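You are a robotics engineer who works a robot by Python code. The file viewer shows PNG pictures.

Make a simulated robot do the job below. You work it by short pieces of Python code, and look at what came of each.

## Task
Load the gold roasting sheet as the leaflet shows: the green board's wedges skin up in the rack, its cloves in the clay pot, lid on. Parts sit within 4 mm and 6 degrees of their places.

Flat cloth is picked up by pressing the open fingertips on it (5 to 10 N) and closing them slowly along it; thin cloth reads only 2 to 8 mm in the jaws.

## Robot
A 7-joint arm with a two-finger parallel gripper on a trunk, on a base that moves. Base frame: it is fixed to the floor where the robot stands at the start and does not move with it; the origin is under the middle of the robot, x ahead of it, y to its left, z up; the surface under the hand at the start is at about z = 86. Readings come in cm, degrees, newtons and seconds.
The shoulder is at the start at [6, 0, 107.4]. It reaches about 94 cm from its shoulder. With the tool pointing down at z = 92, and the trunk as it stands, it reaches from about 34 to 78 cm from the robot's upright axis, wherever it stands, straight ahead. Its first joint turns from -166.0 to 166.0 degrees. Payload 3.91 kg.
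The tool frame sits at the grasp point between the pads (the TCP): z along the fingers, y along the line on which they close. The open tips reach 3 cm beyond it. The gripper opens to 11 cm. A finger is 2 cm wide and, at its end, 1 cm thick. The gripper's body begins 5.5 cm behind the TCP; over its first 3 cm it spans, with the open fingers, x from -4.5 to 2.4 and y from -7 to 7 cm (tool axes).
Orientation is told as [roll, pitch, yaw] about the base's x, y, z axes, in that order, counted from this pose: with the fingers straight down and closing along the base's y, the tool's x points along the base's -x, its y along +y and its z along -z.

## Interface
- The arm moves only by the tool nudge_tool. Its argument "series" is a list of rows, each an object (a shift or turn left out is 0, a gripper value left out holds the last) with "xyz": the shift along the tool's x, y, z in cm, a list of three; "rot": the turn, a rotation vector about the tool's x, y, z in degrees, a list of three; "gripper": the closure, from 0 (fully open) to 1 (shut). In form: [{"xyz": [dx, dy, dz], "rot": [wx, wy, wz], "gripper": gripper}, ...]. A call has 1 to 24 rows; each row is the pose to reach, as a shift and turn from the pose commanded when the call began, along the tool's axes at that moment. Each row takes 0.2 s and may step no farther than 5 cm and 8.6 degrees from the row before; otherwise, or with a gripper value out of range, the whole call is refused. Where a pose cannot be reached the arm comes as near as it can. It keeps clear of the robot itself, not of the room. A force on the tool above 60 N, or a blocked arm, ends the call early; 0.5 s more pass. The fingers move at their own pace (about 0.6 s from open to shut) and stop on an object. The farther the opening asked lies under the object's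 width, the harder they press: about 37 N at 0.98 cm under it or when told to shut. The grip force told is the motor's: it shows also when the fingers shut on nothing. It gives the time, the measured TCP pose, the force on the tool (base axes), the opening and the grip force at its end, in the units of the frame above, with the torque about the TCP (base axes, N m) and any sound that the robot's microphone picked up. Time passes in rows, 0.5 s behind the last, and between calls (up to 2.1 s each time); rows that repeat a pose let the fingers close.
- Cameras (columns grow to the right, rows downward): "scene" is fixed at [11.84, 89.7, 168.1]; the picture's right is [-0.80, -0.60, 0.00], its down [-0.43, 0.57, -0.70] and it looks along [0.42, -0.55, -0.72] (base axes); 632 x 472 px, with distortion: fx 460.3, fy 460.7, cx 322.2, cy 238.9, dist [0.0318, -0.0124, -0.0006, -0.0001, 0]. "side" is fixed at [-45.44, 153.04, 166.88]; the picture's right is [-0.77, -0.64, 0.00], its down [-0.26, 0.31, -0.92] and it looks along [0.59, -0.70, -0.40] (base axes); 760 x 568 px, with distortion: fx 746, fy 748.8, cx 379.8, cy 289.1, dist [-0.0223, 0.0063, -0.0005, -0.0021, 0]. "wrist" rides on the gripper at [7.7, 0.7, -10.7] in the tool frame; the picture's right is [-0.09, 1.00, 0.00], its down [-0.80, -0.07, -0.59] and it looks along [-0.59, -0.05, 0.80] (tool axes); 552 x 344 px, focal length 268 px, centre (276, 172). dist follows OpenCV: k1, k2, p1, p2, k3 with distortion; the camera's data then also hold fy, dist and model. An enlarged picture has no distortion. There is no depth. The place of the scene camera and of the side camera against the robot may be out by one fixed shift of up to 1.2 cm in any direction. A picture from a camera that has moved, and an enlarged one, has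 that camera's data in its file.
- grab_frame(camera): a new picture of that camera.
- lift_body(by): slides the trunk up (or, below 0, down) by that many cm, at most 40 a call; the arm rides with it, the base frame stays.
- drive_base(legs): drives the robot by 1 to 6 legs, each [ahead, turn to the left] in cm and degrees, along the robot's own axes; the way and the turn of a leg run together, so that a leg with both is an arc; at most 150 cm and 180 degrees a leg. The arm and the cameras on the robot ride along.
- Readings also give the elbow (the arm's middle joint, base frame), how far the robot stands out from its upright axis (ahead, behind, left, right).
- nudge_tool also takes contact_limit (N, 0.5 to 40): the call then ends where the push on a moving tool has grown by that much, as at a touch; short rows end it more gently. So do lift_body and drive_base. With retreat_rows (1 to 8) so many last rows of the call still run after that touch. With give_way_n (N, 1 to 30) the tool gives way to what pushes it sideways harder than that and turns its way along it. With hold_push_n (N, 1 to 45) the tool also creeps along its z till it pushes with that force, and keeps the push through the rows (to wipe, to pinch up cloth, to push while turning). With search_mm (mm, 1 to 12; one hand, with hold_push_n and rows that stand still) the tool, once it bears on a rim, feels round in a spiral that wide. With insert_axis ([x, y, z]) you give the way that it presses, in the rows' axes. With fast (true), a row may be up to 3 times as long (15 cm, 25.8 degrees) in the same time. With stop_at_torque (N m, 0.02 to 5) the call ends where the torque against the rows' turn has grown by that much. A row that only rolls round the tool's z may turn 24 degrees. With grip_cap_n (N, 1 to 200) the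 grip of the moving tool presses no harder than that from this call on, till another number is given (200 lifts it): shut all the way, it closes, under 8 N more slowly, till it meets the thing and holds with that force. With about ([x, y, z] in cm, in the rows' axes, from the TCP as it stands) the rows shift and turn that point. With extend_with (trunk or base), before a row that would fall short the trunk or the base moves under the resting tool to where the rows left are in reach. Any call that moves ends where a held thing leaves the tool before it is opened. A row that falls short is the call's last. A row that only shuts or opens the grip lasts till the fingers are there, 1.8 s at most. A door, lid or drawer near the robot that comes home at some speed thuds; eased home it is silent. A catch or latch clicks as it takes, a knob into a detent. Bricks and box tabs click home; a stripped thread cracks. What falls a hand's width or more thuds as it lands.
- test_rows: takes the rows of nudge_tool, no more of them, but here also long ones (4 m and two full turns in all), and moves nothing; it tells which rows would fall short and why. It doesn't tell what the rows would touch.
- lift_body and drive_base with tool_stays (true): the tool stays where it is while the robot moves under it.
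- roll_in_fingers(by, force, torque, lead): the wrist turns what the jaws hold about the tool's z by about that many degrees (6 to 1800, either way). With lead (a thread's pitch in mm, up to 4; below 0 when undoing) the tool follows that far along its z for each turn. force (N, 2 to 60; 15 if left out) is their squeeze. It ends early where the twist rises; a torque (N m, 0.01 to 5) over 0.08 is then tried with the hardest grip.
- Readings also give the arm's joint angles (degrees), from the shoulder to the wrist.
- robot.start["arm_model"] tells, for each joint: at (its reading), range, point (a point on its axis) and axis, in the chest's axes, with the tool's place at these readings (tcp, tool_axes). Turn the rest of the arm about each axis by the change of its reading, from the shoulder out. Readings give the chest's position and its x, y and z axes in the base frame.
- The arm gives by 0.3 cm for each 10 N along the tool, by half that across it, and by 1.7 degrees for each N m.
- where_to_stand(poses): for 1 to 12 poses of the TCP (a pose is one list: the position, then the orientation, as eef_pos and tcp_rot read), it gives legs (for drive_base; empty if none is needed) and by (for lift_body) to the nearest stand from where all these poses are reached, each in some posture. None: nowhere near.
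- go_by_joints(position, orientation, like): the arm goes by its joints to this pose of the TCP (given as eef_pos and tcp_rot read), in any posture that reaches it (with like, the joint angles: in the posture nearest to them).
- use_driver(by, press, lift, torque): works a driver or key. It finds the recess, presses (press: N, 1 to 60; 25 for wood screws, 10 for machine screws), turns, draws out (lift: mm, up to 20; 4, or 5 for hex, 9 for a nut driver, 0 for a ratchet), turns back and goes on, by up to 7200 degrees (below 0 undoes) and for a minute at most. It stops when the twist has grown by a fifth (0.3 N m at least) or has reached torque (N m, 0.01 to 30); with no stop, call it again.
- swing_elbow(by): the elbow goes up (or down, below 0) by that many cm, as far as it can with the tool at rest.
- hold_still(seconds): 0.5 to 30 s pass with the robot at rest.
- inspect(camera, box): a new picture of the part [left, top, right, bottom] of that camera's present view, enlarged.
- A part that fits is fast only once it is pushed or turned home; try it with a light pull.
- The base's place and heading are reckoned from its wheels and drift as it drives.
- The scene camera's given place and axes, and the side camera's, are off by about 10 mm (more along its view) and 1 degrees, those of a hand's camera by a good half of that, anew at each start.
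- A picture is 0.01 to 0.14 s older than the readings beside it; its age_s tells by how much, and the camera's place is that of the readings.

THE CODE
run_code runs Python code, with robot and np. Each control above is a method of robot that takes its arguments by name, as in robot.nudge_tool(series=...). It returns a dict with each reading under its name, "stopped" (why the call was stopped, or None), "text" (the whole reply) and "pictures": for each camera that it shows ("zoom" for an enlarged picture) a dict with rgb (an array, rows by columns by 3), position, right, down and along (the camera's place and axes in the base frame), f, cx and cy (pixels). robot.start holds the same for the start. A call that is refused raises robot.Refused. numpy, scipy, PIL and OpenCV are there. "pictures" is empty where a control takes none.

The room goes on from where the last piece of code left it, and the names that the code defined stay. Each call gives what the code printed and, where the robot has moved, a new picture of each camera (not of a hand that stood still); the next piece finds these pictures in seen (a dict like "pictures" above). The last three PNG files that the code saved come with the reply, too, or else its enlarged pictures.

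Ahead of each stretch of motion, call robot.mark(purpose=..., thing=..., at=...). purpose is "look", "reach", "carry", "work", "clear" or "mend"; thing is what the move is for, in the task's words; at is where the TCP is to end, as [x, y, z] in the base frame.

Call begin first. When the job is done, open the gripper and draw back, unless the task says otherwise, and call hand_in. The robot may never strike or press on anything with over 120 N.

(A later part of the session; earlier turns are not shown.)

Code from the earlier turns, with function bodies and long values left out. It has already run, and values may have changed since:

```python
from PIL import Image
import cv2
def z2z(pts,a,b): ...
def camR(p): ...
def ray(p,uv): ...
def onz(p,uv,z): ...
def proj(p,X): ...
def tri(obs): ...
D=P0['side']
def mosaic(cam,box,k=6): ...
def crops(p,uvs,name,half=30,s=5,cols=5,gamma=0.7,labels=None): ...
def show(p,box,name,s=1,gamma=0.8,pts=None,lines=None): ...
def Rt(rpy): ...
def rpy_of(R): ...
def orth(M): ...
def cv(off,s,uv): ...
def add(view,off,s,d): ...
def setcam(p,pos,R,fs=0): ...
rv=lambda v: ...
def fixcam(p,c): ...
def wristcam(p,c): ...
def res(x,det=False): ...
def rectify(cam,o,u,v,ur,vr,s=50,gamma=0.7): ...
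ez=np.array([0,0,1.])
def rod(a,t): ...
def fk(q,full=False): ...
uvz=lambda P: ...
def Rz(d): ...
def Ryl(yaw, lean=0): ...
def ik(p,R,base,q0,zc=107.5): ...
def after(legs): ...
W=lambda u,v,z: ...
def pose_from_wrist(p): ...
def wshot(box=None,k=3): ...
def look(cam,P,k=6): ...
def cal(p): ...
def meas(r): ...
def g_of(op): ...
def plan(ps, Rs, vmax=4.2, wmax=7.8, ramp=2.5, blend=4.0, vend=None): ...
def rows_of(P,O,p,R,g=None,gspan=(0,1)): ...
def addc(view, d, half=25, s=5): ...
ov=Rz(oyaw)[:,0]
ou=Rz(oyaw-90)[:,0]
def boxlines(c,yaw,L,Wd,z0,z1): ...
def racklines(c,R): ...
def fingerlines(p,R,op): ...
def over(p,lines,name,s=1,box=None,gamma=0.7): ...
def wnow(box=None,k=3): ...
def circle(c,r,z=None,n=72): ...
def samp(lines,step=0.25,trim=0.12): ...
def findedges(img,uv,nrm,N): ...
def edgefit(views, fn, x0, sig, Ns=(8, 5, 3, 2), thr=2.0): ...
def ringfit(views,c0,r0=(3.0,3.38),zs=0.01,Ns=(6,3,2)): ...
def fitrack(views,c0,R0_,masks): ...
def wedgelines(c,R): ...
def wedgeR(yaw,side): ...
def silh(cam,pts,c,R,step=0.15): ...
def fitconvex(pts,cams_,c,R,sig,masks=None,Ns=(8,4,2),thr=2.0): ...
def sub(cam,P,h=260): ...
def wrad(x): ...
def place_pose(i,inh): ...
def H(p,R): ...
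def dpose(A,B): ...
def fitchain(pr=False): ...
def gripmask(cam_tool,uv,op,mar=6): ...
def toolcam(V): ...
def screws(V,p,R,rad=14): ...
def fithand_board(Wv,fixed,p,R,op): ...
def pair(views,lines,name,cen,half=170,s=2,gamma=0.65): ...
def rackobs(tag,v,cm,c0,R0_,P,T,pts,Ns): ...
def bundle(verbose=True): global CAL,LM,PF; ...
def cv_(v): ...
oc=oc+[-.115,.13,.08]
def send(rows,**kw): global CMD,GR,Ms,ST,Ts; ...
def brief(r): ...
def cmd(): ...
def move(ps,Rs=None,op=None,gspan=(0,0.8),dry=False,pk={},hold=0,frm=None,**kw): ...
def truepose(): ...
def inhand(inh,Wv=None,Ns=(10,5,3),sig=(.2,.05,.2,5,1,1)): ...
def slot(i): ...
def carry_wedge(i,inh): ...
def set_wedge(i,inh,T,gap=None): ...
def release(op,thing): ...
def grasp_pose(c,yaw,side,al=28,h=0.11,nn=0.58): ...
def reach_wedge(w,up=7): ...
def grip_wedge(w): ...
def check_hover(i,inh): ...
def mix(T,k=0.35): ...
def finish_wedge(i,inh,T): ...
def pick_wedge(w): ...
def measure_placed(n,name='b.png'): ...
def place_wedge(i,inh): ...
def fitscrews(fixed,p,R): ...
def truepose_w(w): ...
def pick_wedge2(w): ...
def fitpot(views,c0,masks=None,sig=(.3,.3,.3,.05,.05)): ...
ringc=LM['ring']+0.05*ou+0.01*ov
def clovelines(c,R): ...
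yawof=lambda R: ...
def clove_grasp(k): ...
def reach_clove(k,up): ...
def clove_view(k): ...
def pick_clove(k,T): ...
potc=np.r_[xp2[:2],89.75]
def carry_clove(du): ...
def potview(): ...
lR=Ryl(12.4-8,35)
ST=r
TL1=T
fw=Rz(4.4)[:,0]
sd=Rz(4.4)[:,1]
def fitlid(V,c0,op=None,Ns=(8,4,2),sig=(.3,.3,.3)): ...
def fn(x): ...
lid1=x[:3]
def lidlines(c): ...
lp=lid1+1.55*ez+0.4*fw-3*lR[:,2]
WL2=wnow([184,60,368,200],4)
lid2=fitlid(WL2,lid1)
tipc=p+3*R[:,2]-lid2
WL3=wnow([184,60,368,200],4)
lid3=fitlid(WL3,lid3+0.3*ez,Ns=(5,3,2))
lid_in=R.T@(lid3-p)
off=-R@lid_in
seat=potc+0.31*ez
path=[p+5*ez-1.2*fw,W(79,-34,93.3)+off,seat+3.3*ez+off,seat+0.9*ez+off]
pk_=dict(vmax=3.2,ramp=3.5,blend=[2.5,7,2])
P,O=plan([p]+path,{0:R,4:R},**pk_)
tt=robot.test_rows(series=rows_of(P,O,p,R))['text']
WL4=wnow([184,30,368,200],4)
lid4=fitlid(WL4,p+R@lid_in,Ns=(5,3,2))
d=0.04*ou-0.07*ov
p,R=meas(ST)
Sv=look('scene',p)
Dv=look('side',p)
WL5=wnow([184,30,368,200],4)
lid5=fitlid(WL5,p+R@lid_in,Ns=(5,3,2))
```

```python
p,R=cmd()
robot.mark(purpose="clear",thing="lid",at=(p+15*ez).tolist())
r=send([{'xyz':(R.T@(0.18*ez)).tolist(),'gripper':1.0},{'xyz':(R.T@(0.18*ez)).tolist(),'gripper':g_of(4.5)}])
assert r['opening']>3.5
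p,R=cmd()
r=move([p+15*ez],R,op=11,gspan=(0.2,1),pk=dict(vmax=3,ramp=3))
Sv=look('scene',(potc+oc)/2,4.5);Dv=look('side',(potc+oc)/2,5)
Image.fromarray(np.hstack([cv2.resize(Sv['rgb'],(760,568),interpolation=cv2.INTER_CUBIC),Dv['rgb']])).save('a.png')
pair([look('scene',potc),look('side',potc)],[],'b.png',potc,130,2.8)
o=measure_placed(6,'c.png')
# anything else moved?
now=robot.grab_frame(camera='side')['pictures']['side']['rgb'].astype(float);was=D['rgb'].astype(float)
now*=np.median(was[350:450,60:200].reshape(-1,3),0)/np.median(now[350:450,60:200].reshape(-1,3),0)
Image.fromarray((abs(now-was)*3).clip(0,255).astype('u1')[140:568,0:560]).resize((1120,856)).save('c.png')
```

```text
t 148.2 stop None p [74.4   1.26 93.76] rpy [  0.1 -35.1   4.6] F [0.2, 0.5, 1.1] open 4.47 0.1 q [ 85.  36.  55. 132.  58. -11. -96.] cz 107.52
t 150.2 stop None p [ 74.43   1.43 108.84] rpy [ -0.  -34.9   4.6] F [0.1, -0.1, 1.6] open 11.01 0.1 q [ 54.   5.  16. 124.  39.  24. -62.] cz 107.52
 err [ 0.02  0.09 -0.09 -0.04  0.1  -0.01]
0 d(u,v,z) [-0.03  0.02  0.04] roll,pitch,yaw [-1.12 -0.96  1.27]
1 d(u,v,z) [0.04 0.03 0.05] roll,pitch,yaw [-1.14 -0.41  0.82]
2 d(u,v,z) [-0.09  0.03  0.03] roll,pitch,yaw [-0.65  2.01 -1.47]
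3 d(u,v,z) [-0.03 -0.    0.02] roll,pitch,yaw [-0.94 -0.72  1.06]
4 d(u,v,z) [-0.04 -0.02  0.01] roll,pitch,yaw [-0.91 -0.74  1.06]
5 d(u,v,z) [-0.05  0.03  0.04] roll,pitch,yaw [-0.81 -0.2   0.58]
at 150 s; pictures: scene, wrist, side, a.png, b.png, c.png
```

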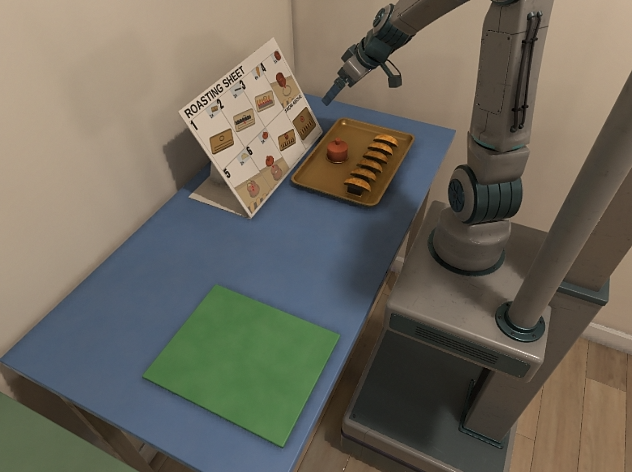

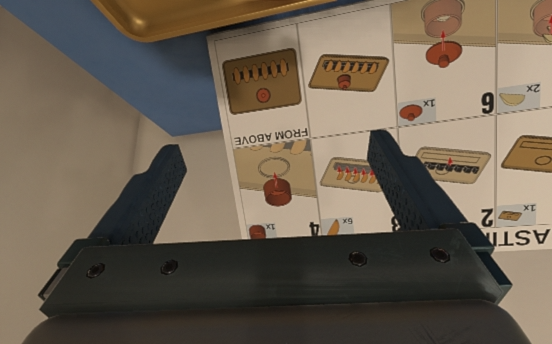

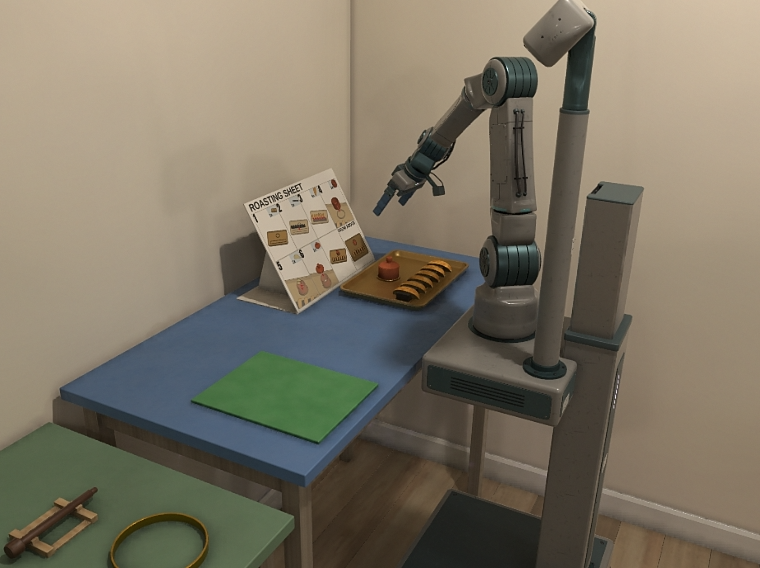

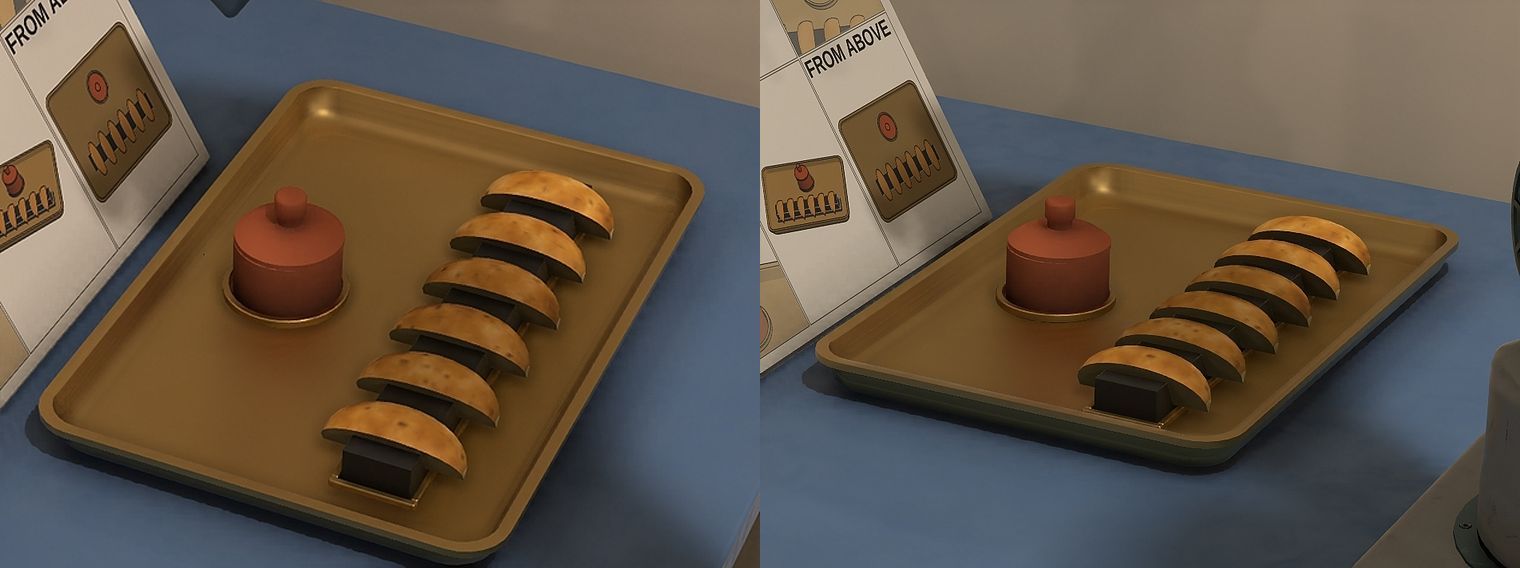

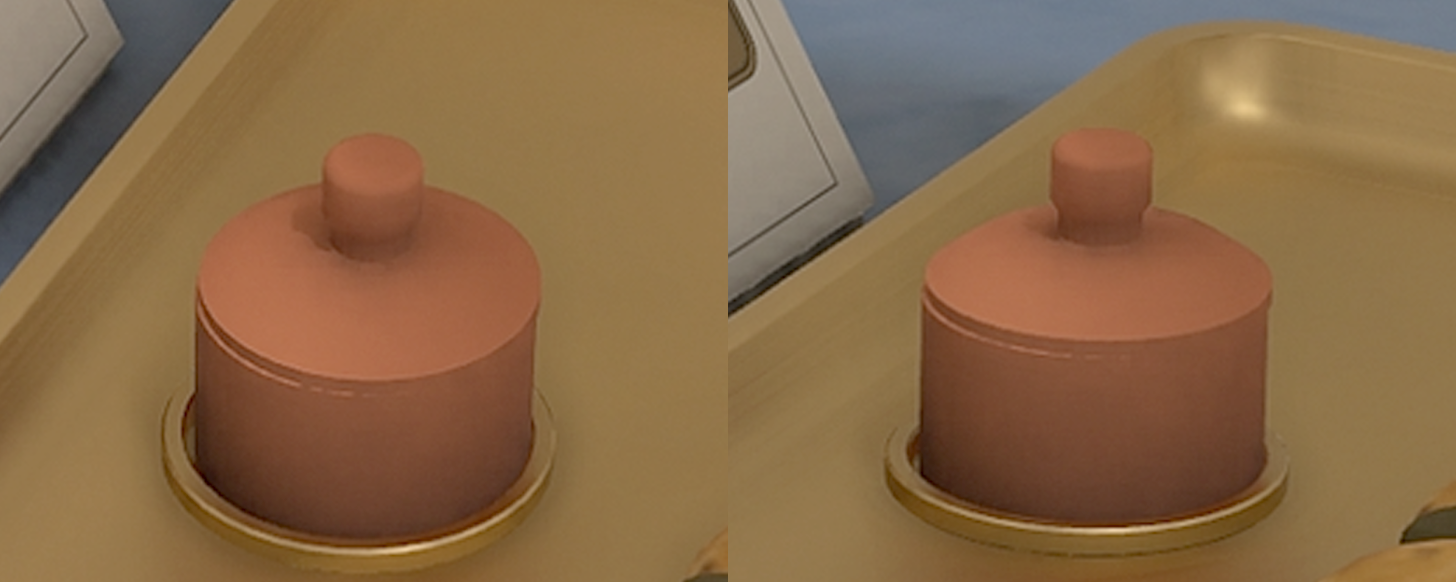

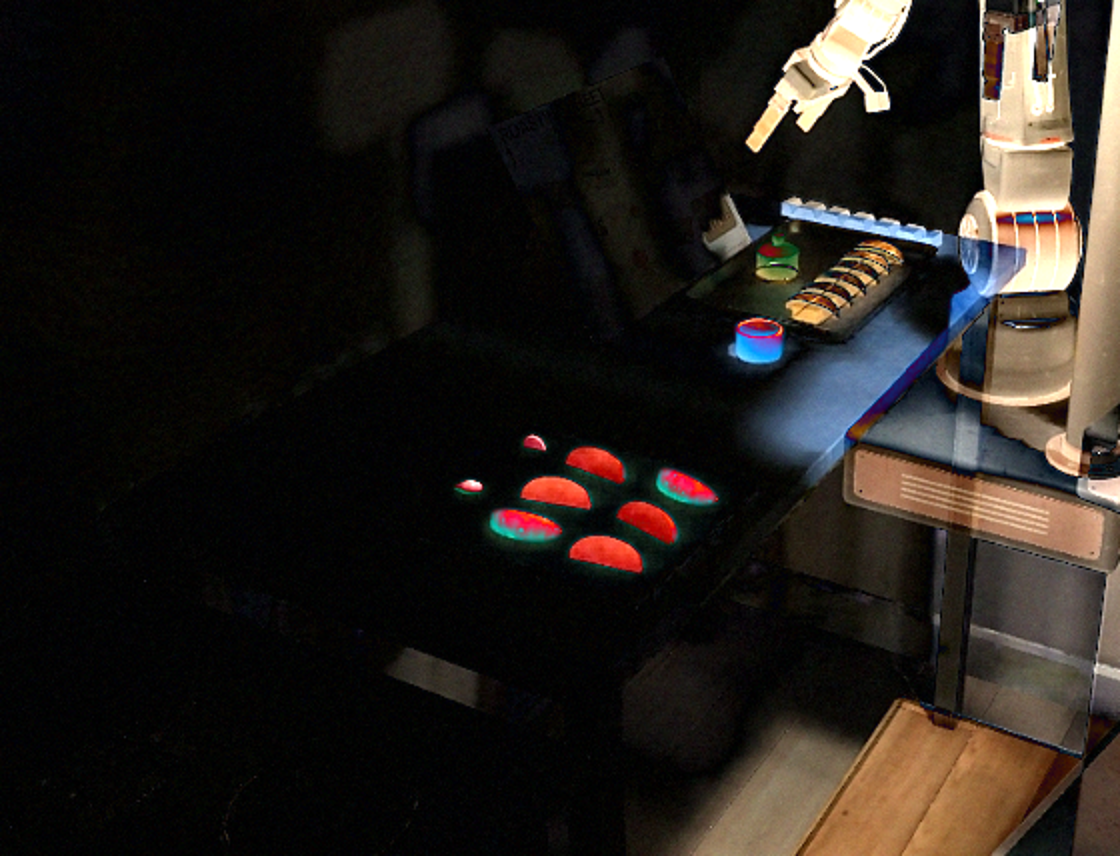

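Request:
hand_in()

```text
Handed in.
```

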